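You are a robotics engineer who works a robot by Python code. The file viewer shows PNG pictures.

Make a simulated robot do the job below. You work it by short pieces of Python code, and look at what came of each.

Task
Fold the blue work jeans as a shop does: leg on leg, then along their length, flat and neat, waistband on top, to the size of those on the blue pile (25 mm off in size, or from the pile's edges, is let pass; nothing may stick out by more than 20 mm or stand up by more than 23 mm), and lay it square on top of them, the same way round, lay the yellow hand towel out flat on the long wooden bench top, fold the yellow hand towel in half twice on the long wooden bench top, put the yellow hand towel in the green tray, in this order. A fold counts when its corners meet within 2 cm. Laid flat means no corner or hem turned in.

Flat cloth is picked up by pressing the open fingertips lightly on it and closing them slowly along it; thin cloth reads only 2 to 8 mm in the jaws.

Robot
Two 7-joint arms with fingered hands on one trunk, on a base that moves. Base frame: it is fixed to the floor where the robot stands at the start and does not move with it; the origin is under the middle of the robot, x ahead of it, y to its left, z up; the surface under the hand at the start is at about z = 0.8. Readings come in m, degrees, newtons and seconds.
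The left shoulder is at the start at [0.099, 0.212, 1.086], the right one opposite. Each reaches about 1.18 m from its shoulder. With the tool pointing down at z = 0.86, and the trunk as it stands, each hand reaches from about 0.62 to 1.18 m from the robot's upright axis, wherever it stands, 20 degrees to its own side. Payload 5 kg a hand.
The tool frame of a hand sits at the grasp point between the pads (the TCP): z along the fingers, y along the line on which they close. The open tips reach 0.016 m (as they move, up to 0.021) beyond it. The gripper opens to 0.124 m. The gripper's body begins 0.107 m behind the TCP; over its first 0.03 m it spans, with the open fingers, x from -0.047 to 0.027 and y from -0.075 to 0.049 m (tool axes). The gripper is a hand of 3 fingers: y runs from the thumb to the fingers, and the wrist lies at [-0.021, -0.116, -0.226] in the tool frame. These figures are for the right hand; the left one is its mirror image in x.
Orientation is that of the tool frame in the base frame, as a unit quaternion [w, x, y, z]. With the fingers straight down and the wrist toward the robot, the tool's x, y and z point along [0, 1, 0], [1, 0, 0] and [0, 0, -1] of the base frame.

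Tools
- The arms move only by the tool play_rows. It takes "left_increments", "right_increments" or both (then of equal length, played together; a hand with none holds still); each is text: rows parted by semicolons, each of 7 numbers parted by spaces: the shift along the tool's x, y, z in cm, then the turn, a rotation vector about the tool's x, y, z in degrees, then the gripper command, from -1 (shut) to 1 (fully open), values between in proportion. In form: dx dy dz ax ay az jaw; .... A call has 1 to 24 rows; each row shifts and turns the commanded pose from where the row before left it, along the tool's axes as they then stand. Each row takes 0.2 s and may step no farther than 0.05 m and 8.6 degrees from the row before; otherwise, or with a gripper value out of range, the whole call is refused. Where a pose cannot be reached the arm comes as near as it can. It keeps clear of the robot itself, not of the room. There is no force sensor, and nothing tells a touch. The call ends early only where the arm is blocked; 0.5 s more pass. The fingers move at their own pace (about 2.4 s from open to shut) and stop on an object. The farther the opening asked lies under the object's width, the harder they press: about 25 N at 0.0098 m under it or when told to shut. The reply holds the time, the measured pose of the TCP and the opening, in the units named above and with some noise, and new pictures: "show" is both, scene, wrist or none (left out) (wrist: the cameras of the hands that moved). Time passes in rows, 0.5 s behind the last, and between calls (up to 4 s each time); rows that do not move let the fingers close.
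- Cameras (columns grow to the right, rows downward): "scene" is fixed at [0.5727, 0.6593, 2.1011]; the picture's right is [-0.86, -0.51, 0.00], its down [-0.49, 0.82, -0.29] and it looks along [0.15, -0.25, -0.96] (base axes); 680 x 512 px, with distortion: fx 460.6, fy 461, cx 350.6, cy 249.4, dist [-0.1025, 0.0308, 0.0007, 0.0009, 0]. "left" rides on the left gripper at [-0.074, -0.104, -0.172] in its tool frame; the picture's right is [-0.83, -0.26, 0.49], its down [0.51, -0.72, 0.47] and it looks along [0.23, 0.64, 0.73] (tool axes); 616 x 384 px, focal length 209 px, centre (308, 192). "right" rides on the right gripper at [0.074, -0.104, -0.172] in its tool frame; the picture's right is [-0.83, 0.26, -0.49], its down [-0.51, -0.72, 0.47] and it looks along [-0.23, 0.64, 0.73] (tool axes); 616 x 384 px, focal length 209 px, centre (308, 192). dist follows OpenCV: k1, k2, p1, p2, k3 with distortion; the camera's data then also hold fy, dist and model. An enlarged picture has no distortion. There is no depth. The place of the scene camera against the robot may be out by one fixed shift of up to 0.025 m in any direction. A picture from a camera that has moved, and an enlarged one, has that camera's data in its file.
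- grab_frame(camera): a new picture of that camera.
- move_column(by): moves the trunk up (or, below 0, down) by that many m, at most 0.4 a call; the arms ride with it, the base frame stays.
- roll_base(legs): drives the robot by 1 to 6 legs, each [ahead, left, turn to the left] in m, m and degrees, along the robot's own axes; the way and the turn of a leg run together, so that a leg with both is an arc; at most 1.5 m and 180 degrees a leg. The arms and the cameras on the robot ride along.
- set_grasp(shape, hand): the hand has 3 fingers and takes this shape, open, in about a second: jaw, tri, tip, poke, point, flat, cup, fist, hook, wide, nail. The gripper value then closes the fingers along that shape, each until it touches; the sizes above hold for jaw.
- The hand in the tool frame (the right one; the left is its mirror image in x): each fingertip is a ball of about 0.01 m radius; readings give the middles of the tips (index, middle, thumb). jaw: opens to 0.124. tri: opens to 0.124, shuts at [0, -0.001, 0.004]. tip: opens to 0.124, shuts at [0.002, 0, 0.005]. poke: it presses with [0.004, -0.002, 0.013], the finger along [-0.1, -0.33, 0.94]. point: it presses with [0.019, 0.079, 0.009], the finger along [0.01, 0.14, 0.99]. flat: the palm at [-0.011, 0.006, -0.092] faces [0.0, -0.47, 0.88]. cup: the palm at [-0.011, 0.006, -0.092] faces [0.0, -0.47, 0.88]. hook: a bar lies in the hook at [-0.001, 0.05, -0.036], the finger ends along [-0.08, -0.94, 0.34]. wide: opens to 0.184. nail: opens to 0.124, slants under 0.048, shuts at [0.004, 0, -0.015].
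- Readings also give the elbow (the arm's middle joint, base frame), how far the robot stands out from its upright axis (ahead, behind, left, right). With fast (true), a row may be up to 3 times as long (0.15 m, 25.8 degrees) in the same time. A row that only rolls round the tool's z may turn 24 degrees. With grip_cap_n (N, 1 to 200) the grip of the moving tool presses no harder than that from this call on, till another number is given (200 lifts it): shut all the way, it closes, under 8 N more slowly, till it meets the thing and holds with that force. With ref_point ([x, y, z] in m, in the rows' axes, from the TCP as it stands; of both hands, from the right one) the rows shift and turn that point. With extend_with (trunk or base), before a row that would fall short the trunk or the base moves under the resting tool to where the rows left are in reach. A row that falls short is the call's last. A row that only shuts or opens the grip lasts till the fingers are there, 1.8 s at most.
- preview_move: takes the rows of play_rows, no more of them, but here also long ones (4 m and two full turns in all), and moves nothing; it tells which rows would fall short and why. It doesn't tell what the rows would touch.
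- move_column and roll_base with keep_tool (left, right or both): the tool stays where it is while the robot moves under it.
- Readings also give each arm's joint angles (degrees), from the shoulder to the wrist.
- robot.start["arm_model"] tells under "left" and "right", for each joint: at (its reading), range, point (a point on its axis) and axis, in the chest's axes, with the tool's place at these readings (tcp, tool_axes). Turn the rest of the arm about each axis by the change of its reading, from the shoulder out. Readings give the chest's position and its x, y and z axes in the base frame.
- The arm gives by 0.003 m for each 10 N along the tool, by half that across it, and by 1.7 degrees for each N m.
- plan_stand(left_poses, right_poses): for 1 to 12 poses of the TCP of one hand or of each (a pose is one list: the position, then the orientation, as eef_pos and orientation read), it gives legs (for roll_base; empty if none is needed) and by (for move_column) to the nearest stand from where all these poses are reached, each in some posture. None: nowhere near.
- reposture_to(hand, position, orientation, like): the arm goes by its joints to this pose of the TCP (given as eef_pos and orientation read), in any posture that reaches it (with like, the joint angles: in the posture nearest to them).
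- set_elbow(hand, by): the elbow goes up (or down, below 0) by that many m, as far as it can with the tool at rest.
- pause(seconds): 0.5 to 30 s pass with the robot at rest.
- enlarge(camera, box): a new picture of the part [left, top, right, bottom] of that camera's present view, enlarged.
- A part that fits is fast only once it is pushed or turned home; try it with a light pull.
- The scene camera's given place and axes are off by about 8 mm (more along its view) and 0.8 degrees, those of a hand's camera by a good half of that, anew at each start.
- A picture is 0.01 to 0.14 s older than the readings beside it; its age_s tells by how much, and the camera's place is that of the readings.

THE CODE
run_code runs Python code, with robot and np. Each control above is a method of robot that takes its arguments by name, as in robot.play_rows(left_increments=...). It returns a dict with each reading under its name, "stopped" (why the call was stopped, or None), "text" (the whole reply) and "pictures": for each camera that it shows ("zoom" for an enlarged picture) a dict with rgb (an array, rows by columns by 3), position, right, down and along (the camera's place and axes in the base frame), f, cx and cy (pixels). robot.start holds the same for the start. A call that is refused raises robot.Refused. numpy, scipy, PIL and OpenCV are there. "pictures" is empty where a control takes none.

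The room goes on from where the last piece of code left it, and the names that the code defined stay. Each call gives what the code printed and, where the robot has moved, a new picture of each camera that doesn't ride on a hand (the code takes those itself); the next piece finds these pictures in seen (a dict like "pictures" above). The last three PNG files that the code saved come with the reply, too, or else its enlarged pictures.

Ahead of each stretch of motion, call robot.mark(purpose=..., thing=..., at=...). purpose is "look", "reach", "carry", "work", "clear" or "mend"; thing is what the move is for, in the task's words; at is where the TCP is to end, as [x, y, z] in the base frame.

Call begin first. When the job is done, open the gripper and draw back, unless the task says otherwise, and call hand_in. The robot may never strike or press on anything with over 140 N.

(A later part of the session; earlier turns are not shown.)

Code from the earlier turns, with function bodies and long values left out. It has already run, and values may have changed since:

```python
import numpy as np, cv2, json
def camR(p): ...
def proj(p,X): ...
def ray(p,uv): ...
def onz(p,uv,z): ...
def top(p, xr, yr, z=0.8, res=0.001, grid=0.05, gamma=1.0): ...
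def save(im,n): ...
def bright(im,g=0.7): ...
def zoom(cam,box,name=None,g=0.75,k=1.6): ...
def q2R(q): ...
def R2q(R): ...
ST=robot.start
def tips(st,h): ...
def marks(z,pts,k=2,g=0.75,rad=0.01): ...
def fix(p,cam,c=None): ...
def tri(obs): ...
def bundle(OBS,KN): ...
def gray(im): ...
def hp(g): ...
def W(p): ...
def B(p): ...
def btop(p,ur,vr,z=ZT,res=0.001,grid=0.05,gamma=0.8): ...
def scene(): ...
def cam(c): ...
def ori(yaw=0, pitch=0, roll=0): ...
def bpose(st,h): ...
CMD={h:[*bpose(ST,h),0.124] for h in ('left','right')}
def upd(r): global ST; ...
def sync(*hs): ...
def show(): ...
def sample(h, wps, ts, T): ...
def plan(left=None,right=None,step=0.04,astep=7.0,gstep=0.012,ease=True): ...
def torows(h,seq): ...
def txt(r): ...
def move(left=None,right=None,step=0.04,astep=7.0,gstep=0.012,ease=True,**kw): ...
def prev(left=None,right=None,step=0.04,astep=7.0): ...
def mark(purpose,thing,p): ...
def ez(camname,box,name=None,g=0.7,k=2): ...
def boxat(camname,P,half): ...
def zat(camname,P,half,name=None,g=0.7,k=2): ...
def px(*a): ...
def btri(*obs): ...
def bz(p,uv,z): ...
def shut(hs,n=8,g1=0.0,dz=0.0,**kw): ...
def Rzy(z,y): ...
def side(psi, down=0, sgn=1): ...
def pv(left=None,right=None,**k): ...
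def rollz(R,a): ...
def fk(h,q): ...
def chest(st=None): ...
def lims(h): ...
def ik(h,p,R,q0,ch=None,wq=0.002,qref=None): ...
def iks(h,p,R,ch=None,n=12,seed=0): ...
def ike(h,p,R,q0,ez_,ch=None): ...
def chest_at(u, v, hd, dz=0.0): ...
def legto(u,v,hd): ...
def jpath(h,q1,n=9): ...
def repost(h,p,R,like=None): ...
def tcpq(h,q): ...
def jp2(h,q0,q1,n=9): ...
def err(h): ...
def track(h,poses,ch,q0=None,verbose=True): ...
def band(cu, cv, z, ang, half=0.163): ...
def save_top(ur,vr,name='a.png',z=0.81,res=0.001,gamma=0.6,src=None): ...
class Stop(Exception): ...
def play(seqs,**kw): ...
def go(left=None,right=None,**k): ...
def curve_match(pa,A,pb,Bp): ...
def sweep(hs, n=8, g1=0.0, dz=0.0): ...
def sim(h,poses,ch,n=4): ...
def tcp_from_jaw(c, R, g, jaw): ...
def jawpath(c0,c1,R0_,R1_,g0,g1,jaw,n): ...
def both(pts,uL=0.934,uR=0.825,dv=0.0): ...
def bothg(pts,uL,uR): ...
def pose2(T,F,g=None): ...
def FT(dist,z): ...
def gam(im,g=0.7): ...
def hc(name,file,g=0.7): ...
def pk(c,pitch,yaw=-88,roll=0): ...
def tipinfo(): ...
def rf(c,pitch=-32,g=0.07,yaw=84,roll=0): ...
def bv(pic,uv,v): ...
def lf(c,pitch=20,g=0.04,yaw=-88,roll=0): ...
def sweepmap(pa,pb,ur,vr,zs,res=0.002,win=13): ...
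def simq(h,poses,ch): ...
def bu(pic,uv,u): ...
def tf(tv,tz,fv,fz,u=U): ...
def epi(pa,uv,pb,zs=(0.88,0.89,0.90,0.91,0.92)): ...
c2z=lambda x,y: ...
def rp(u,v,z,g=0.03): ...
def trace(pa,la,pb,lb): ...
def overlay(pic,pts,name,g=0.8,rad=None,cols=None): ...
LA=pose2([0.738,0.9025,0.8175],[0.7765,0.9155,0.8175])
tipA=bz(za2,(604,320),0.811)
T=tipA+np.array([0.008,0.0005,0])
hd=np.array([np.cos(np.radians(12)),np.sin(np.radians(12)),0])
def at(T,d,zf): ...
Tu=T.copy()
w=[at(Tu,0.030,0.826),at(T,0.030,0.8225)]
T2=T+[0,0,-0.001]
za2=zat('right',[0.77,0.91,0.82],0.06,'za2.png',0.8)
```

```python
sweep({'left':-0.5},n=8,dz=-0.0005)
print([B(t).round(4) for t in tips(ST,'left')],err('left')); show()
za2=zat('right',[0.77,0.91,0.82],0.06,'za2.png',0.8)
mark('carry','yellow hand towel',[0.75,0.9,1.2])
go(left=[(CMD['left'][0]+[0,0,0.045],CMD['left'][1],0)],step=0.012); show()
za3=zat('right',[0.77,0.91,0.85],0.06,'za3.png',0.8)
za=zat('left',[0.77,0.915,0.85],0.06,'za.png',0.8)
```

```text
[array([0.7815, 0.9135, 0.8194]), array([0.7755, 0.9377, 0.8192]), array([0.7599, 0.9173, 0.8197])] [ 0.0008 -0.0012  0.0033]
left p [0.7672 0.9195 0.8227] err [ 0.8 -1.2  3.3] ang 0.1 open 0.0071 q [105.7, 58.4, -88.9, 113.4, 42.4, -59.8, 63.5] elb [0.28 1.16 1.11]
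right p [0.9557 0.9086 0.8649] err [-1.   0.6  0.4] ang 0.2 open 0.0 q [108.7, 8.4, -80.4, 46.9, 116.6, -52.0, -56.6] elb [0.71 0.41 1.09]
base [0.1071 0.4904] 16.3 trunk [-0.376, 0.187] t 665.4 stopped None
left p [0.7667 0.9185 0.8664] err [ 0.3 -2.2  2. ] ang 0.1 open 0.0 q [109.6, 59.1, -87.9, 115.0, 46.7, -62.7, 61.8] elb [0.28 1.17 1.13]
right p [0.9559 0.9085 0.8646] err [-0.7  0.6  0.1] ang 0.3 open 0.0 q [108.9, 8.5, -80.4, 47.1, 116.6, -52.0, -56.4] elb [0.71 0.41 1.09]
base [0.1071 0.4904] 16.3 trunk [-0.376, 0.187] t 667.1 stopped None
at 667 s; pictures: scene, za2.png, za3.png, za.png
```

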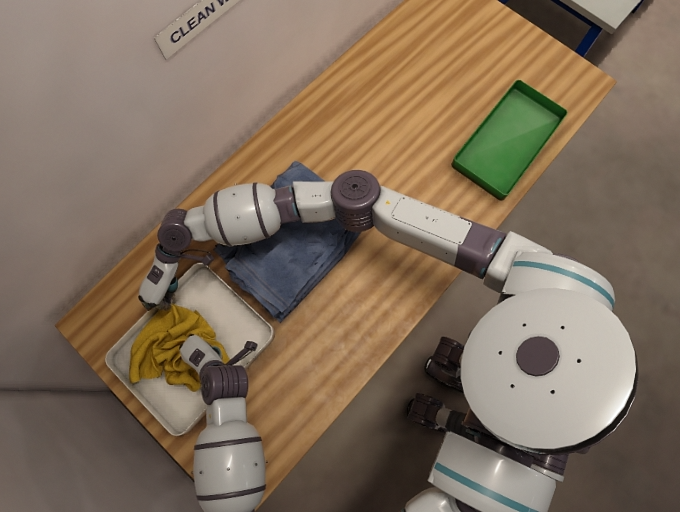

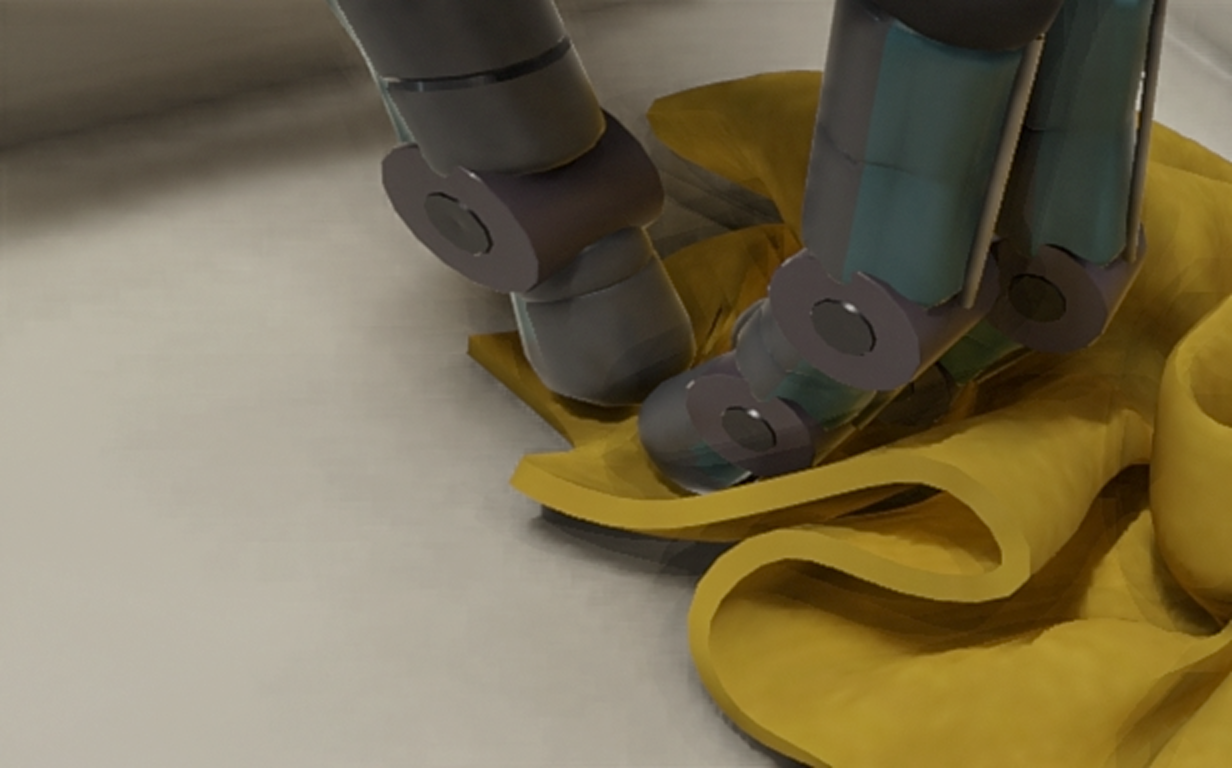

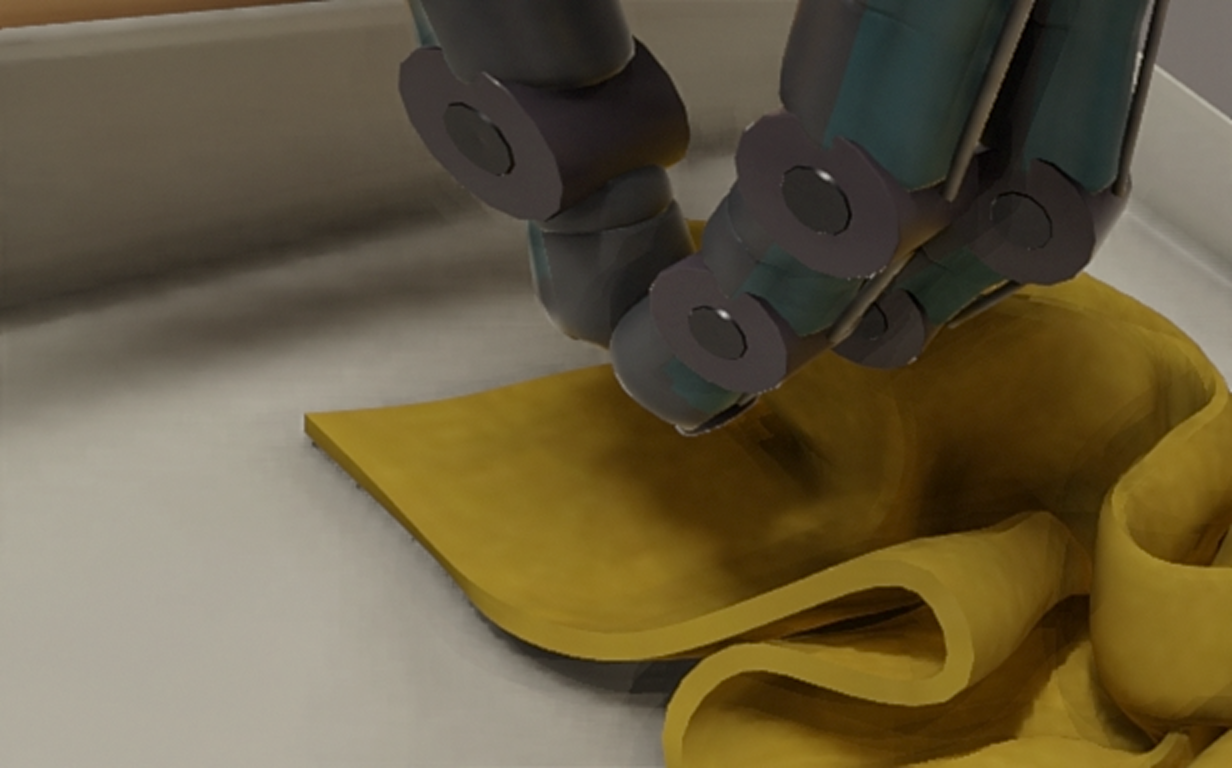

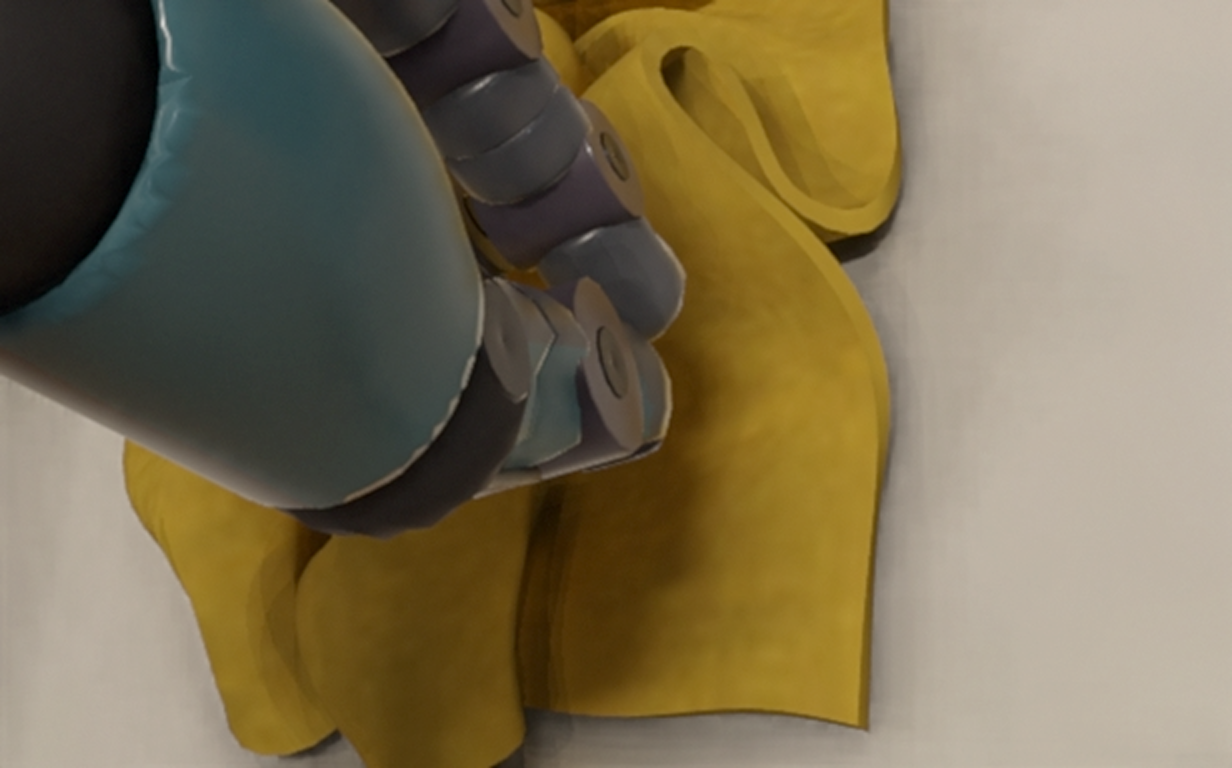

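```python
print('tip',btri((za,(868,727)),(za3,(304,420))))
print('long'); trace(za,[(868,650),(870,550),(882,440),(876,350),(835,275),(770,200),(700,130)],za3,[(304,420),(380,490),(470,590),(530,632),(610,646),(700,628),(790,598),(880,570),(940,600)])
print('short'); trace(za,[(800,712),(730,709),(650,714),(560,711)],za3,[(304,413),(400,408),(500,388),(610,364),(700,350)])
zs=zat('scene',[0.78,0.91,0.82],0.1,'zs.png',0.9)
```

```text
tip (array([0.725 , 0.9009, 0.8105]), [array([-15.,  -3.]), array([-17.,   6.])])
long
(868, 650) [0.7328 0.8948 0.82  ] 25.1 [304. 420.]
(870, 550) [0.7427 0.887  0.8319] 14.6 [304. 420.]
(882, 440) [0.7529 0.8781 0.8443] 14.6 [304. 420.]
(876, 350) [0.7629 0.8736 0.8505] 0.0 [331. 445.]
(835, 275) [0.791  0.8849 0.8261] 0.0 [593. 643.]
(770, 200) [0.8031 0.8906 0.836 ] 2.4 [706. 626.]
(700, 130) [0.8133 0.8965 0.8482] 0.0 [809. 592.]
short
(800, 712) [0.7277 0.9085 0.8124] 1.0 [352. 410.]
(730, 709) [0.7305 0.9203 0.8114] 2.0 [436. 401.]
(650, 714) [0.7329 0.9357 0.8106] 3.4 [531. 381.]
(560, 711) [0.7363 0.9522 0.8112] 2.0 [623. 362.]
at 667 s; pictures: zs.png
```

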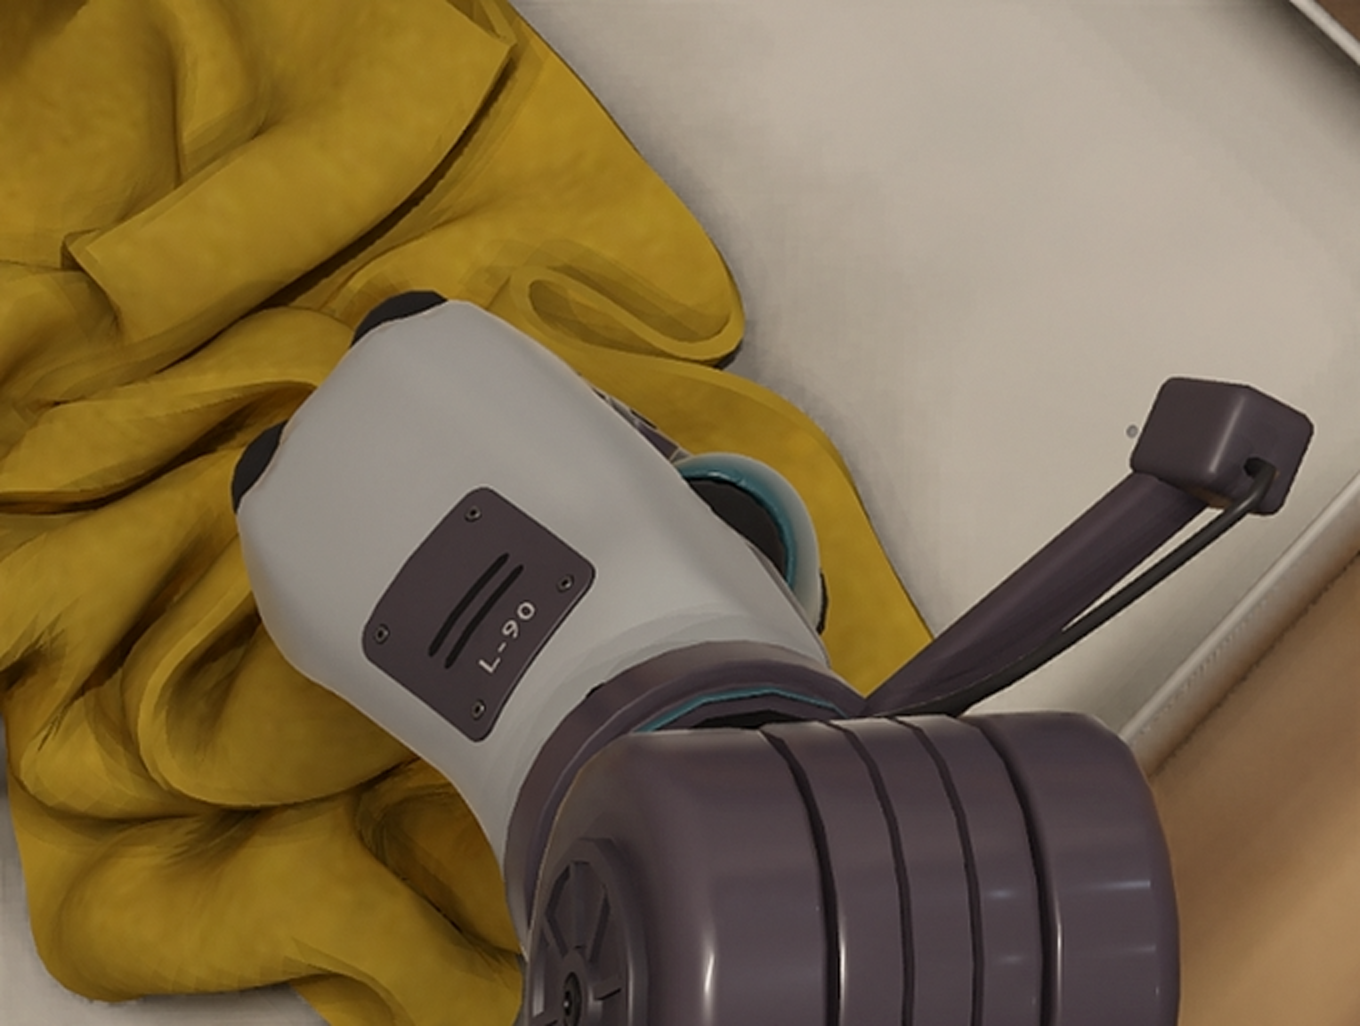

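```python
LA=pose2([0.7345,0.9075,0.8175],[0.792,0.9275,0.8175])
print(LA[0].round(4),LA[2])
mark('mend','yellow hand towel',LA[0])
go(left=[(LA[0]+[-0.006,-0.002,0.03],LA[1],LA[2]),(LA[0]+[-0.003,-0.001,0.012],LA[1],LA[2]),LA],step=0.01)
print([B(t).round(4) for t in tips(ST,'left')],err('left'))
za3=zat('right',[0.76,0.91,0.82],0.06,'za3.png',0.8)
sweep({'left':0},n=12,dz=0.0005)
play({'left':[CMD['left']]*2})
print([B(t).round(4) for t in tips(ST,'left')],err('left')); show()
za2=zat('right',[0.76,0.91,0.82],0.06,'za2.png',0.8)
za=zat('left',[0.76,0.915,0.82],0.06,'za.png',0.8)
```

```text
[0.7631 0.9175 0.8215] 0.039911821512740864
[array([0.7941, 0.9167, 0.8176]), array([0.7854, 0.9392, 0.8191]), array([0.7346, 0.9059, 0.8192])] [-0.     -0.0021  0.0009]
[array([0.7799, 0.9118, 0.819 ]), array([0.7713, 0.9345, 0.8184]), array([0.7565, 0.9109, 0.8199])] [ 0.     -0.0019  0.0001]
left p [0.7632 0.9155 0.8221] err [ 0.  -1.9  0.1] ang 0.3 open 0.0092 q [105.9, 57.0, -89.0, 114.3, 40.6, -66.5, 71.0] elb [0.29 1.16 1.11]
right p [0.9558 0.9086 0.8648] err [-0.9  0.6  0.3] ang 0.2 open 0.0 q [108.6, 8.4, -80.4, 46.8, 116.6, -52.0, -56.7] elb [0.71 0.4  1.09]
base [0.1071 0.4904] 16.3 trunk [-0.376, 0.187] t 672.8 stopped None
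at 673 s; pictures: scene, za3.png, za2.png, za.png
```

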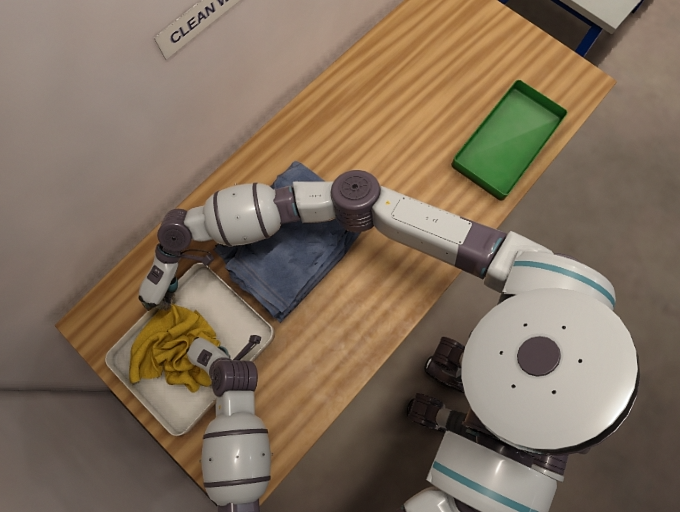

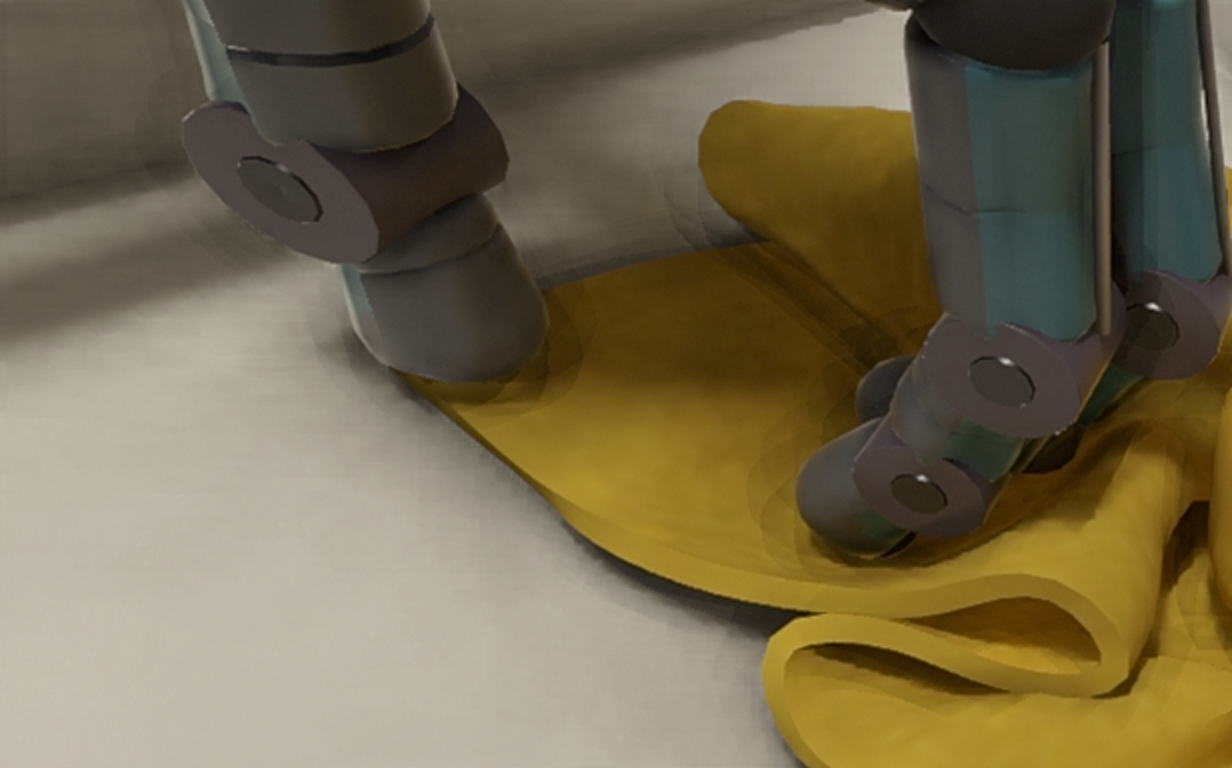

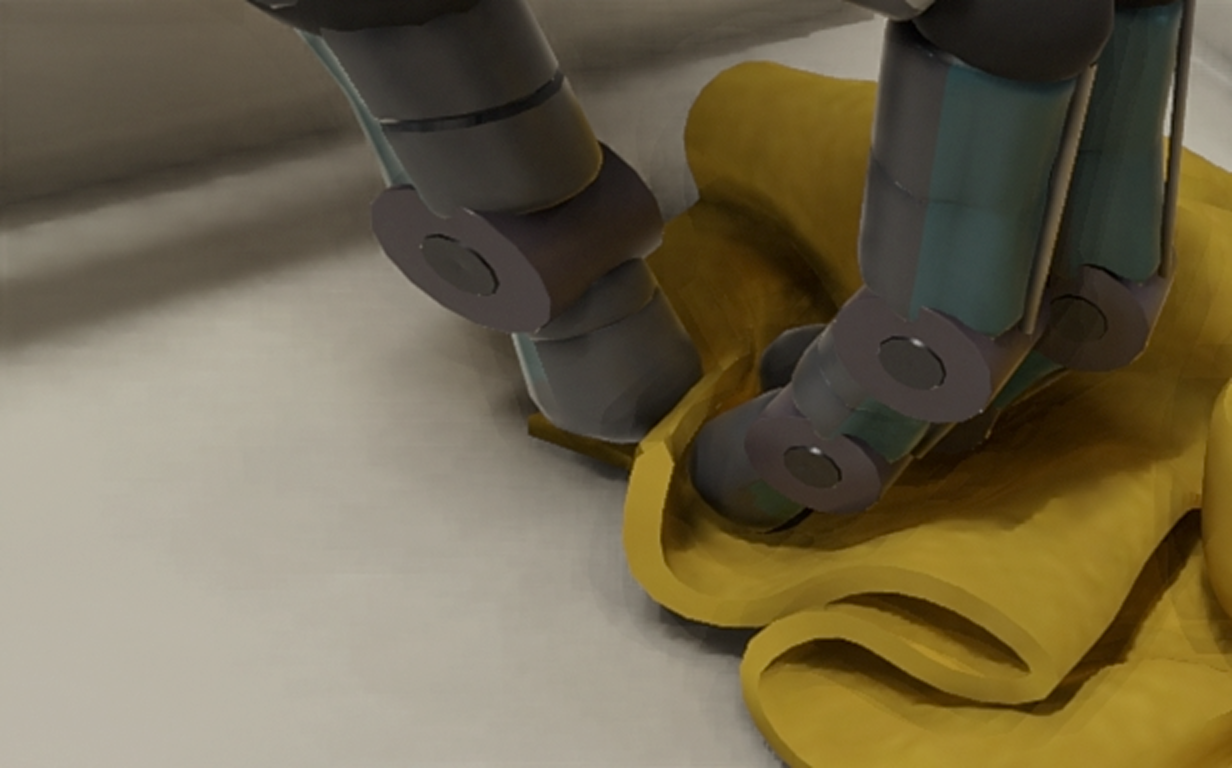

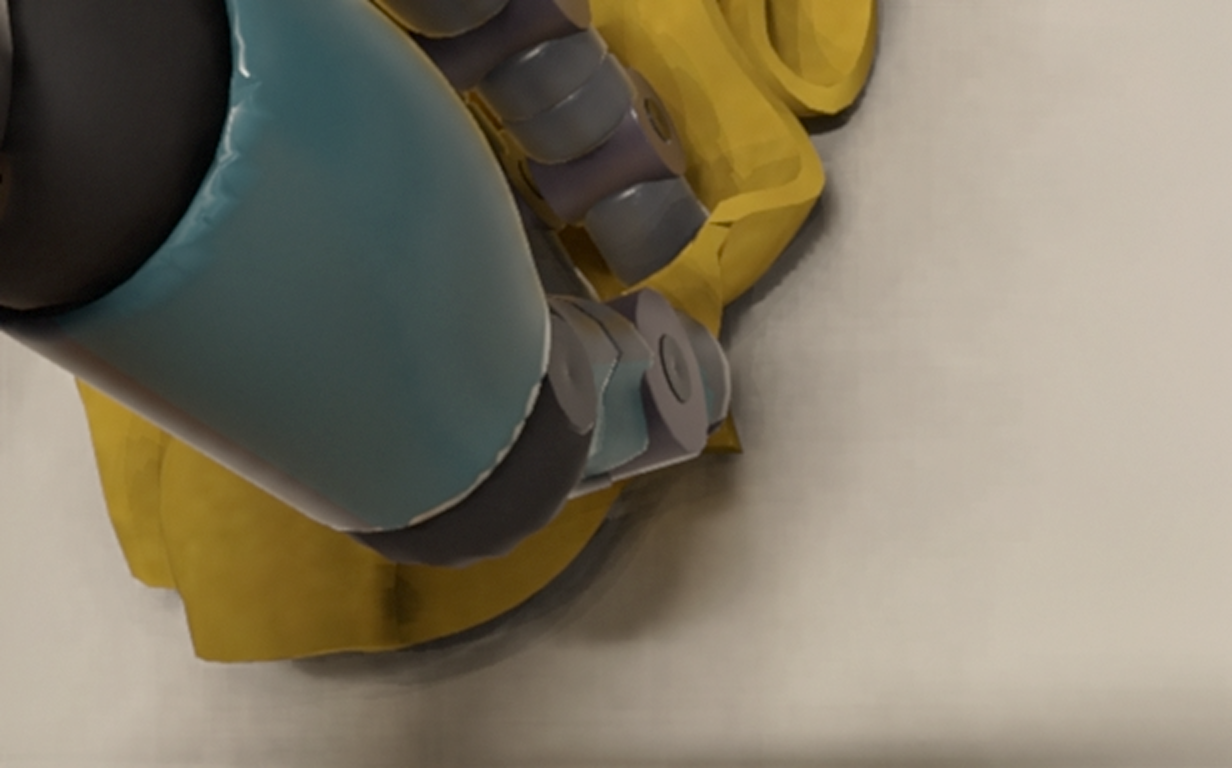

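```python
mark('carry','yellow hand towel',[0.76,0.95,1.2])
pL,RL,_=CMD['left']; pR,RR,_=CMD['right']
go(left=[(pL+[0,0,0.04],RL,0),(np.array([0.755,0.935,0.95]),ori(18,8),0)],right=[(pR+[-0.003,0,0.012],RR,0),(np.array([0.95,0.895,0.95]),ori(85,15),0)],step=0.015); show()
za=zat('right',[0.78,0.93,0.92],0.1,'za.png',0.8)
zb=zat('left',[0.93,0.9,0.92],0.1,'zb.png',0.8)
```

```text
left p [0.7551 0.9331 0.9501] err [ 0.1 -1.9  0.1] ang 0.2 open 0.0091 q [113.7, 62.2, -84.2, 120.6, 46.0, -70.1, 67.2] elb [0.26 1.17 1.15]
right p [0.9502 0.8972 0.9508] err [0.2 2.2 0.8] ang 0.5 open 0.0 q [115.9, 15.6, -85.5, 62.2, 110.0, -43.8, -33.8] elb [0.72 0.35 1.14]
base [0.1071 0.4903] 16.3 trunk [-0.376, 0.187] t 675.3 stopped None
at 676 s; pictures: scene, za.png, zb.png
```

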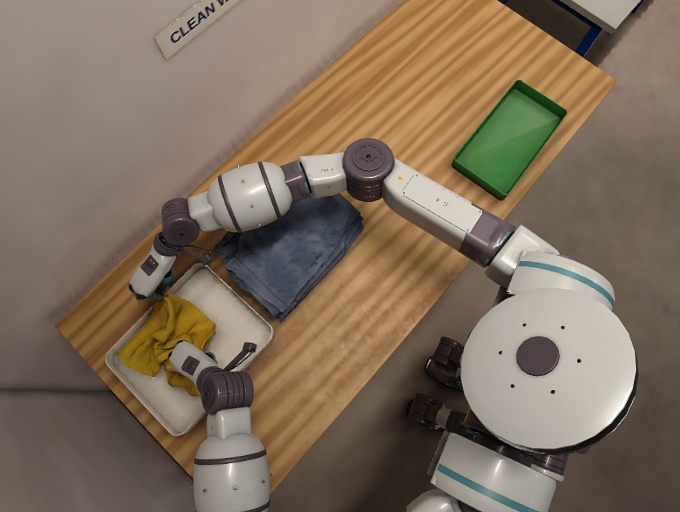

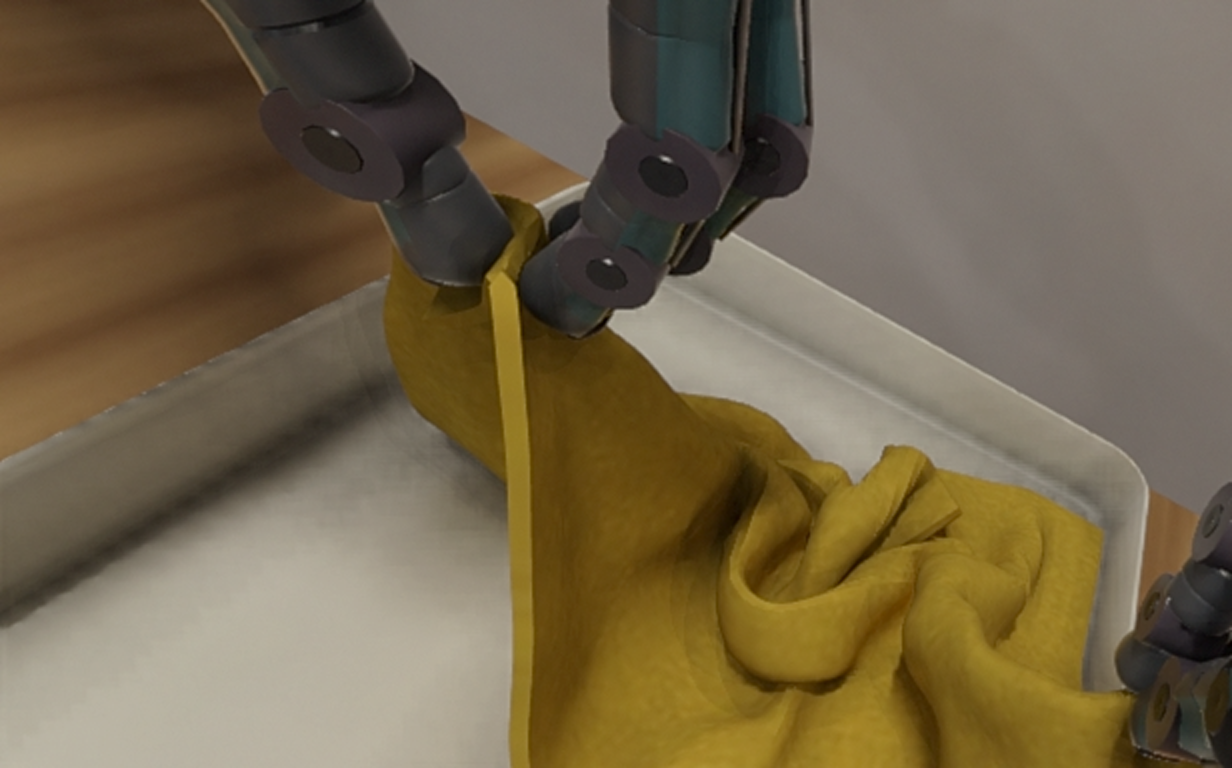

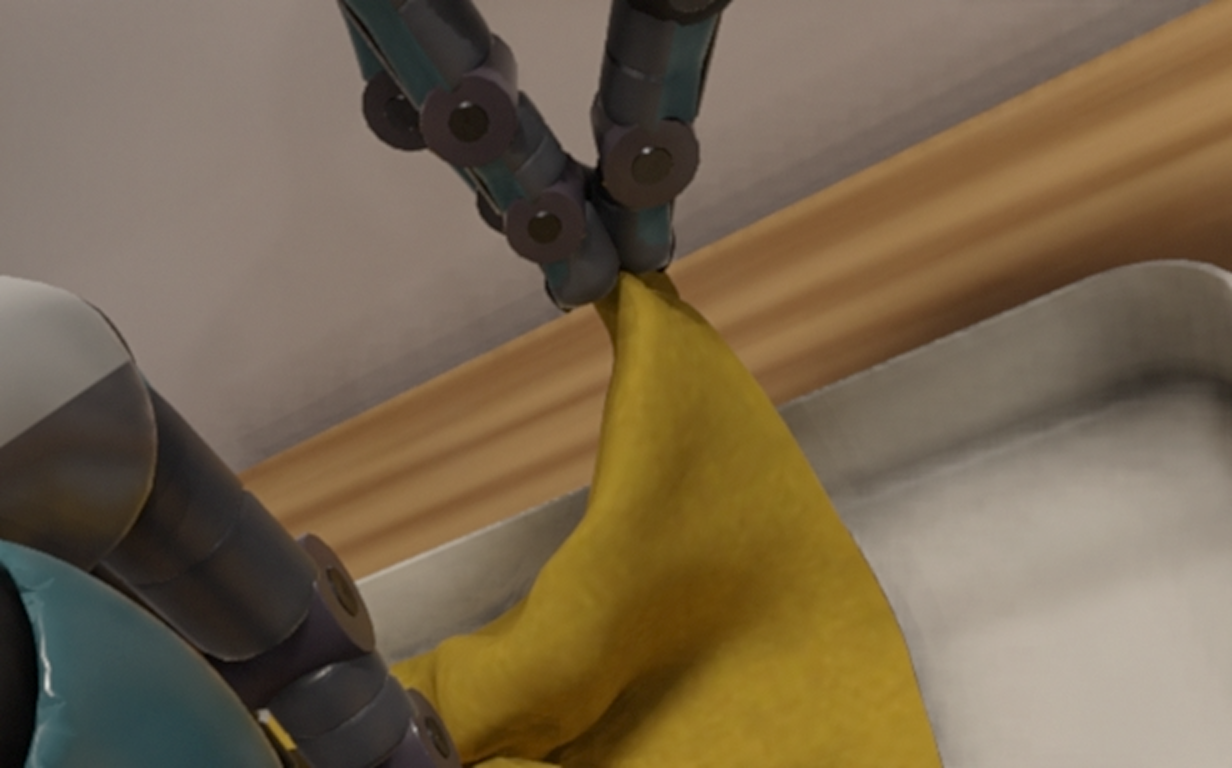

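```python
Lw=[(np.array([0.72,1.02,1.12]),ori(18,22),0),(np.array([0.68,1.07,1.29]),ori(20,38),0)]
Rw=[(np.array([0.945,0.86,1.12]),ori(68,25),0),(np.array([0.925,0.79,1.29]),ori(48,38),0)]
print(simq('left',[(p,R) for p,R,g in Lw],chest())[0]); print(simq('right',[(p,R) for p,R,g in Rw],chest())[0])
print(pv(Lw,Rw,step=0.025))
print(chest())
```

```text
l [0.72 1.02 1.12] [142.  75. -98. 124.  51. -62.  62.] e 0.000 m 19 elb [0.15 1.19 1.23] wr [0.53 0.98 1.29]
   l [0.68 1.07 1.29] [149.  82. -89. 125.  52. -61.  56.] e 0.000 m 19 elb [0.09 1.19 1.23] wr [0.46 1.01 1.4 ]

   r [0.94 0.86 1.12] [128.  27. -88.  82.  88. -34.   8.] e 0.000 m 42 elb [0.72 0.26 1.23] wr [0.89 0.67 1.28]
   r [0.92 0.79 1.29] [126.  33. -70.  99.  51. -51.  45.] e 0.000 m 43 elb [0.71 0.2  1.23] wr [0.79 0.6  1.4 ]

17 rows: every row is in reach
(array([0.172 , 0.5074, 1.1907]), array([[ 0.821 , -0.2808,  0.4971],
       [ 0.2402,  0.9598,  0.1454],
       [-0.5179,  0.    ,  0.8554]]))
at 676 s; pictures: scene
```

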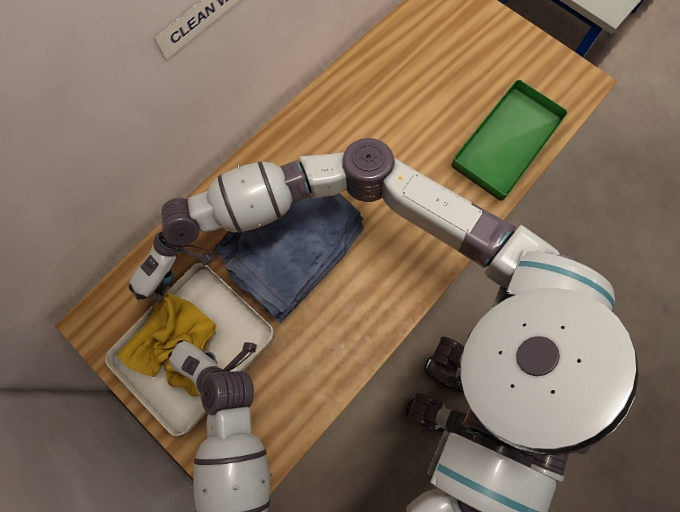

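```python
go(left=Lw,right=Rw,step=0.022); show()
pl=hc('left','l.png',0.8); pr=hc('right','r.png',0.8)
zs=zat('scene',[0.8,0.93,1.1],0.3,'zs.png',0.9)
```

```text
left p [0.6798 1.0673 1.2893] err [-0.2 -2.7 -0.7] ang 0.2 open 0.0088 q [128.4, 81.1, -67.7, 125.2, 50.8, -63.4, 53.9] elb [0.1  1.19 1.21]
right p [0.9239 0.7906 1.29  ] err [-1.1  0.6  0. ] ang 0.2 open 0.0 q [140.3, 35.3, -89.9, 99.3, 52.6, -40.7, 56.8] elb [0.69 0.18 1.32]
base [0.1071 0.4904] 16.3 trunk [-0.376, 0.187] t 680.5 stopped None
at 684 s; pictures: scene, l.png, r.png, zs.png
```

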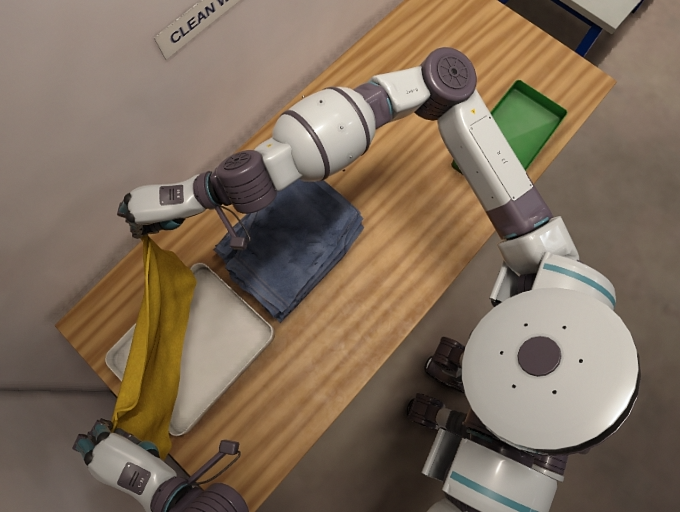

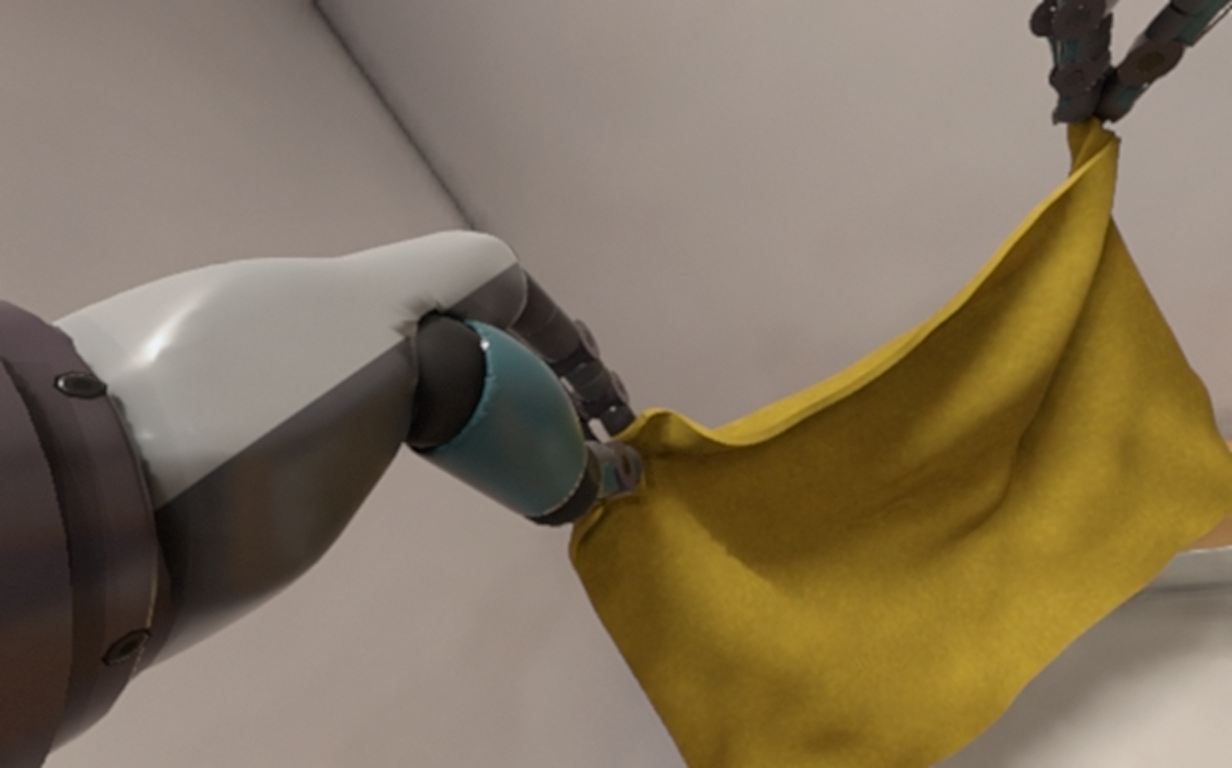

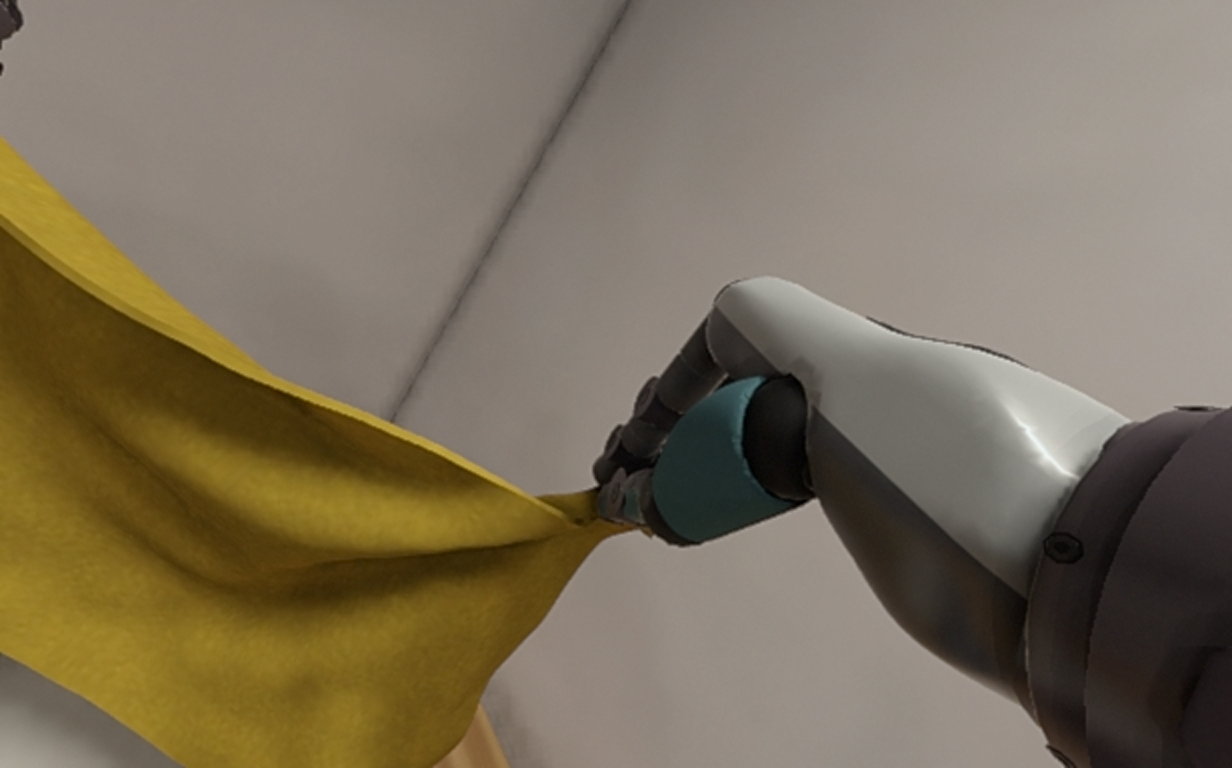

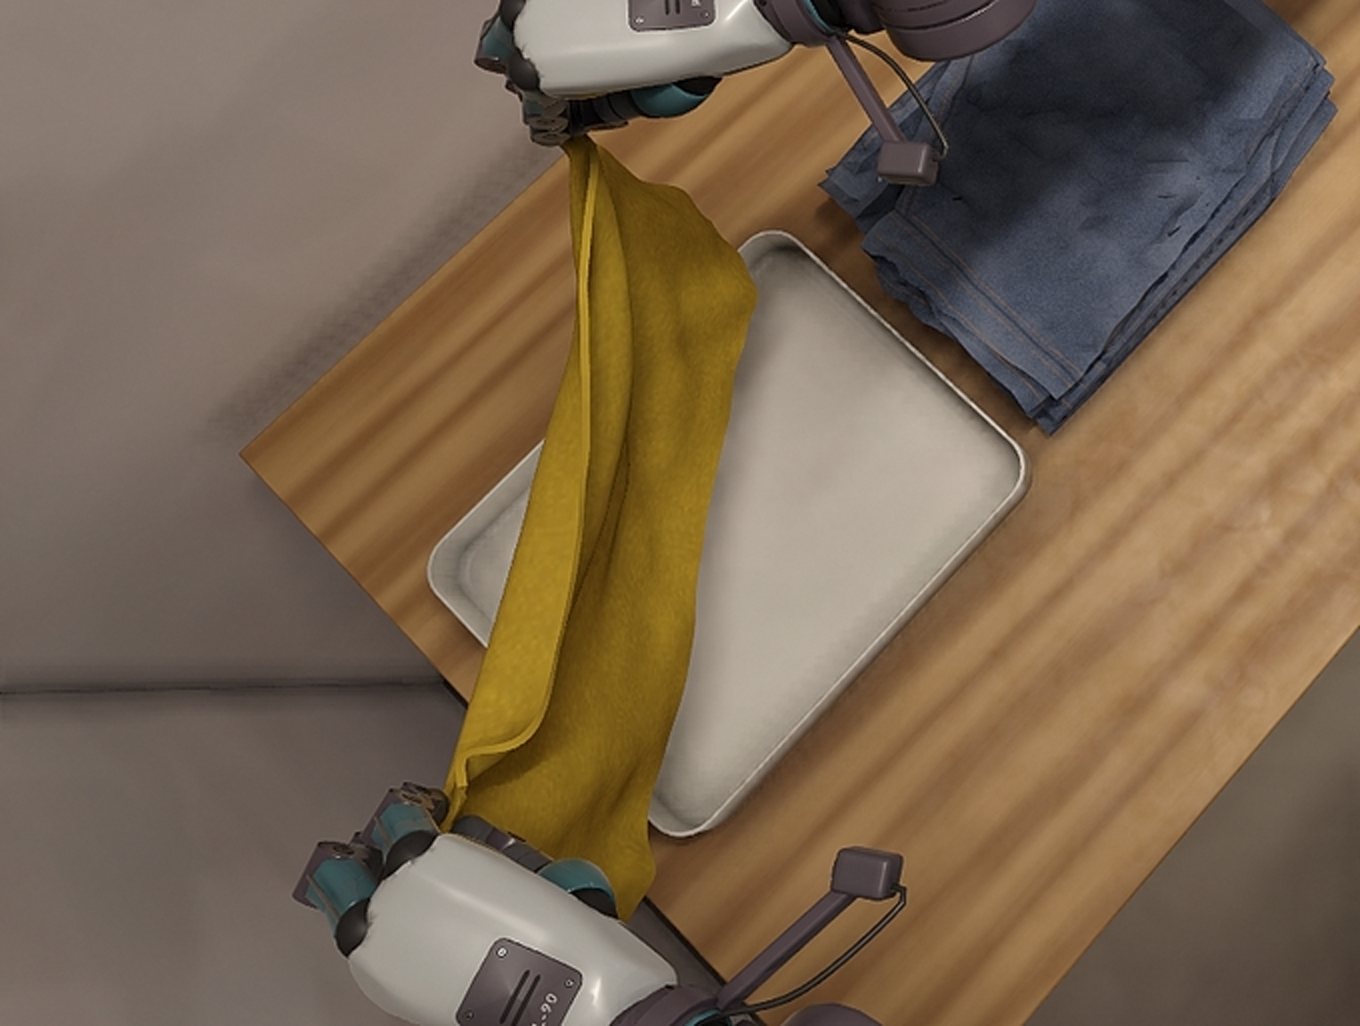

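```python
print('bottom'); trace(zs,[(752,320),(735,390),(715,480),(697,580),(685,690),(660,780)],pl,[(1231,515),(1190,545),(1145,588),(1080,640),(1020,695),(990,735),(935,767)])
print('bottom/r'); trace(zs,[(735,390),(715,480),(697,580)],pr,[(0,655),(90,700),(180,767)])
print('top hem'); trace(zs,[(592,200),(585,300),(586,420),(575,560),(552,690),(520,742)],pl,[(1115,140),(1040,215),(980,280),(920,335),(860,385),(800,420),(745,440),(700,430),(660,412)])
print('top hem/r'); trace(zs,[(592,200),(585,300),(586,420),(575,560)],pr,[(575,520),(480,475),(380,428),(270,380),(130,310),(0,220)])
print('side'); trace(zs,[(680,187),(715,230),(750,270),(757,297)],pr,[(640,530),(590,555),(545,620),(490,680),(470,730),(435,767)])
```

```text
bottom
(752, 320) [0.8718 0.8139 1.0044] 3.0 [1231.  515.]
(735, 390) [0.8439 0.8552 1.0022] 1.0 [1174.  560.]
(715, 480) [0.8134 0.909  0.9857] 1.0 [1099.  625.]
(697, 580) [0.7745 0.9647 0.9775] 1.0 [1024.  691.]
(685, 690) [0.7222 1.0148 0.9932] 1.0 [951. 758.]
(660, 780) [0.6612 1.0124 1.1098] 78.8 [935. 767.]
bottom/r
(735, 390) [0.8245 0.8498 1.0538] 1.0 [180. 767.]
(715, 480) [0.7878 0.8976 1.0616] 0.0 [ 77. 694.]
(697, 580) [0.7642 0.9576 1.019 ] 12.2 [  0. 655.]
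top hem
(592, 200) [0.8827 0.8085 1.2656] 2.0 [1099.  156.]
(585, 300) [0.8436 0.8479 1.2625] 2.0 [1045.  210.]
(586, 420) [0.7957 0.8918 1.2577] 0.0 [980. 280.]
(575, 560) [0.7447 0.9438 1.2565] 0.0 [886. 364.]
(552, 690) [0.701  0.9913 1.2659] 0.0 [776. 429.]
(520, 742) [0.6898 1.013  1.2794] 2.0 [716. 434.]
top hem/r
(592, 200) [0.8833 0.8079 1.2654] 2.0 [528. 498.]
(585, 300) [0.8434 0.8486 1.2619] 3.0 [409. 441.]
(586, 420) [0.7961 0.8918 1.2574] 2.0 [260. 375.]
(575, 560) [0.7429 0.9427 1.2608] 1.0 [ 65. 265.]
side
(680, 187) [0.8963 0.7743 1.1779] 0.0 [489. 684.]
(715, 230) [0.8984 0.778  1.1077] 23.2 [435. 767.]
(750, 270) [0.8449 0.7684 1.1727] 90.6 [435. 767.]
(757, 297) [0.8267 0.7693 1.1921] 135.9 [435. 767.]
at 684 s; pictures: none, as the robot has not moved
```

```python
mark('carry','yellow hand towel',[0.79,0.11,0.83])
upd(robot.roll_base(legs=[legto(0.085,-0.06,0)])); sync()
CMD['left']=(CMD['left'][0],CMD['left'][1],0); CMD['right']=(CMD['right'][0],CMD['right'][1],0)
show()
pl=hc('left','l.png',0.8); pr=hc('right','r.png',0.8)
```

```text
left p [0.7965 0.3478 1.2885] err [0. 0. 0.] ang 0.0 open 0.0089 q [128.3, 81.1, -67.8, 125.2, 50.8, -63.3, 53.9] elb [0.27 0.63 1.21]
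right p [0.9565 0.0168 1.2918] err [0. 0. 0.] ang 0.0 open 0.0 q [140.4, 35.3, -89.9, 99.3, 52.7, -40.7, 56.8] elb [ 0.57 -0.51  1.32]
base [ 0.0916 -0.0534] 0.7000000000000011 trunk [-0.379, 0.184] t 690.1 stopped None
at 692 s; pictures: scene, l.png, r.png
```

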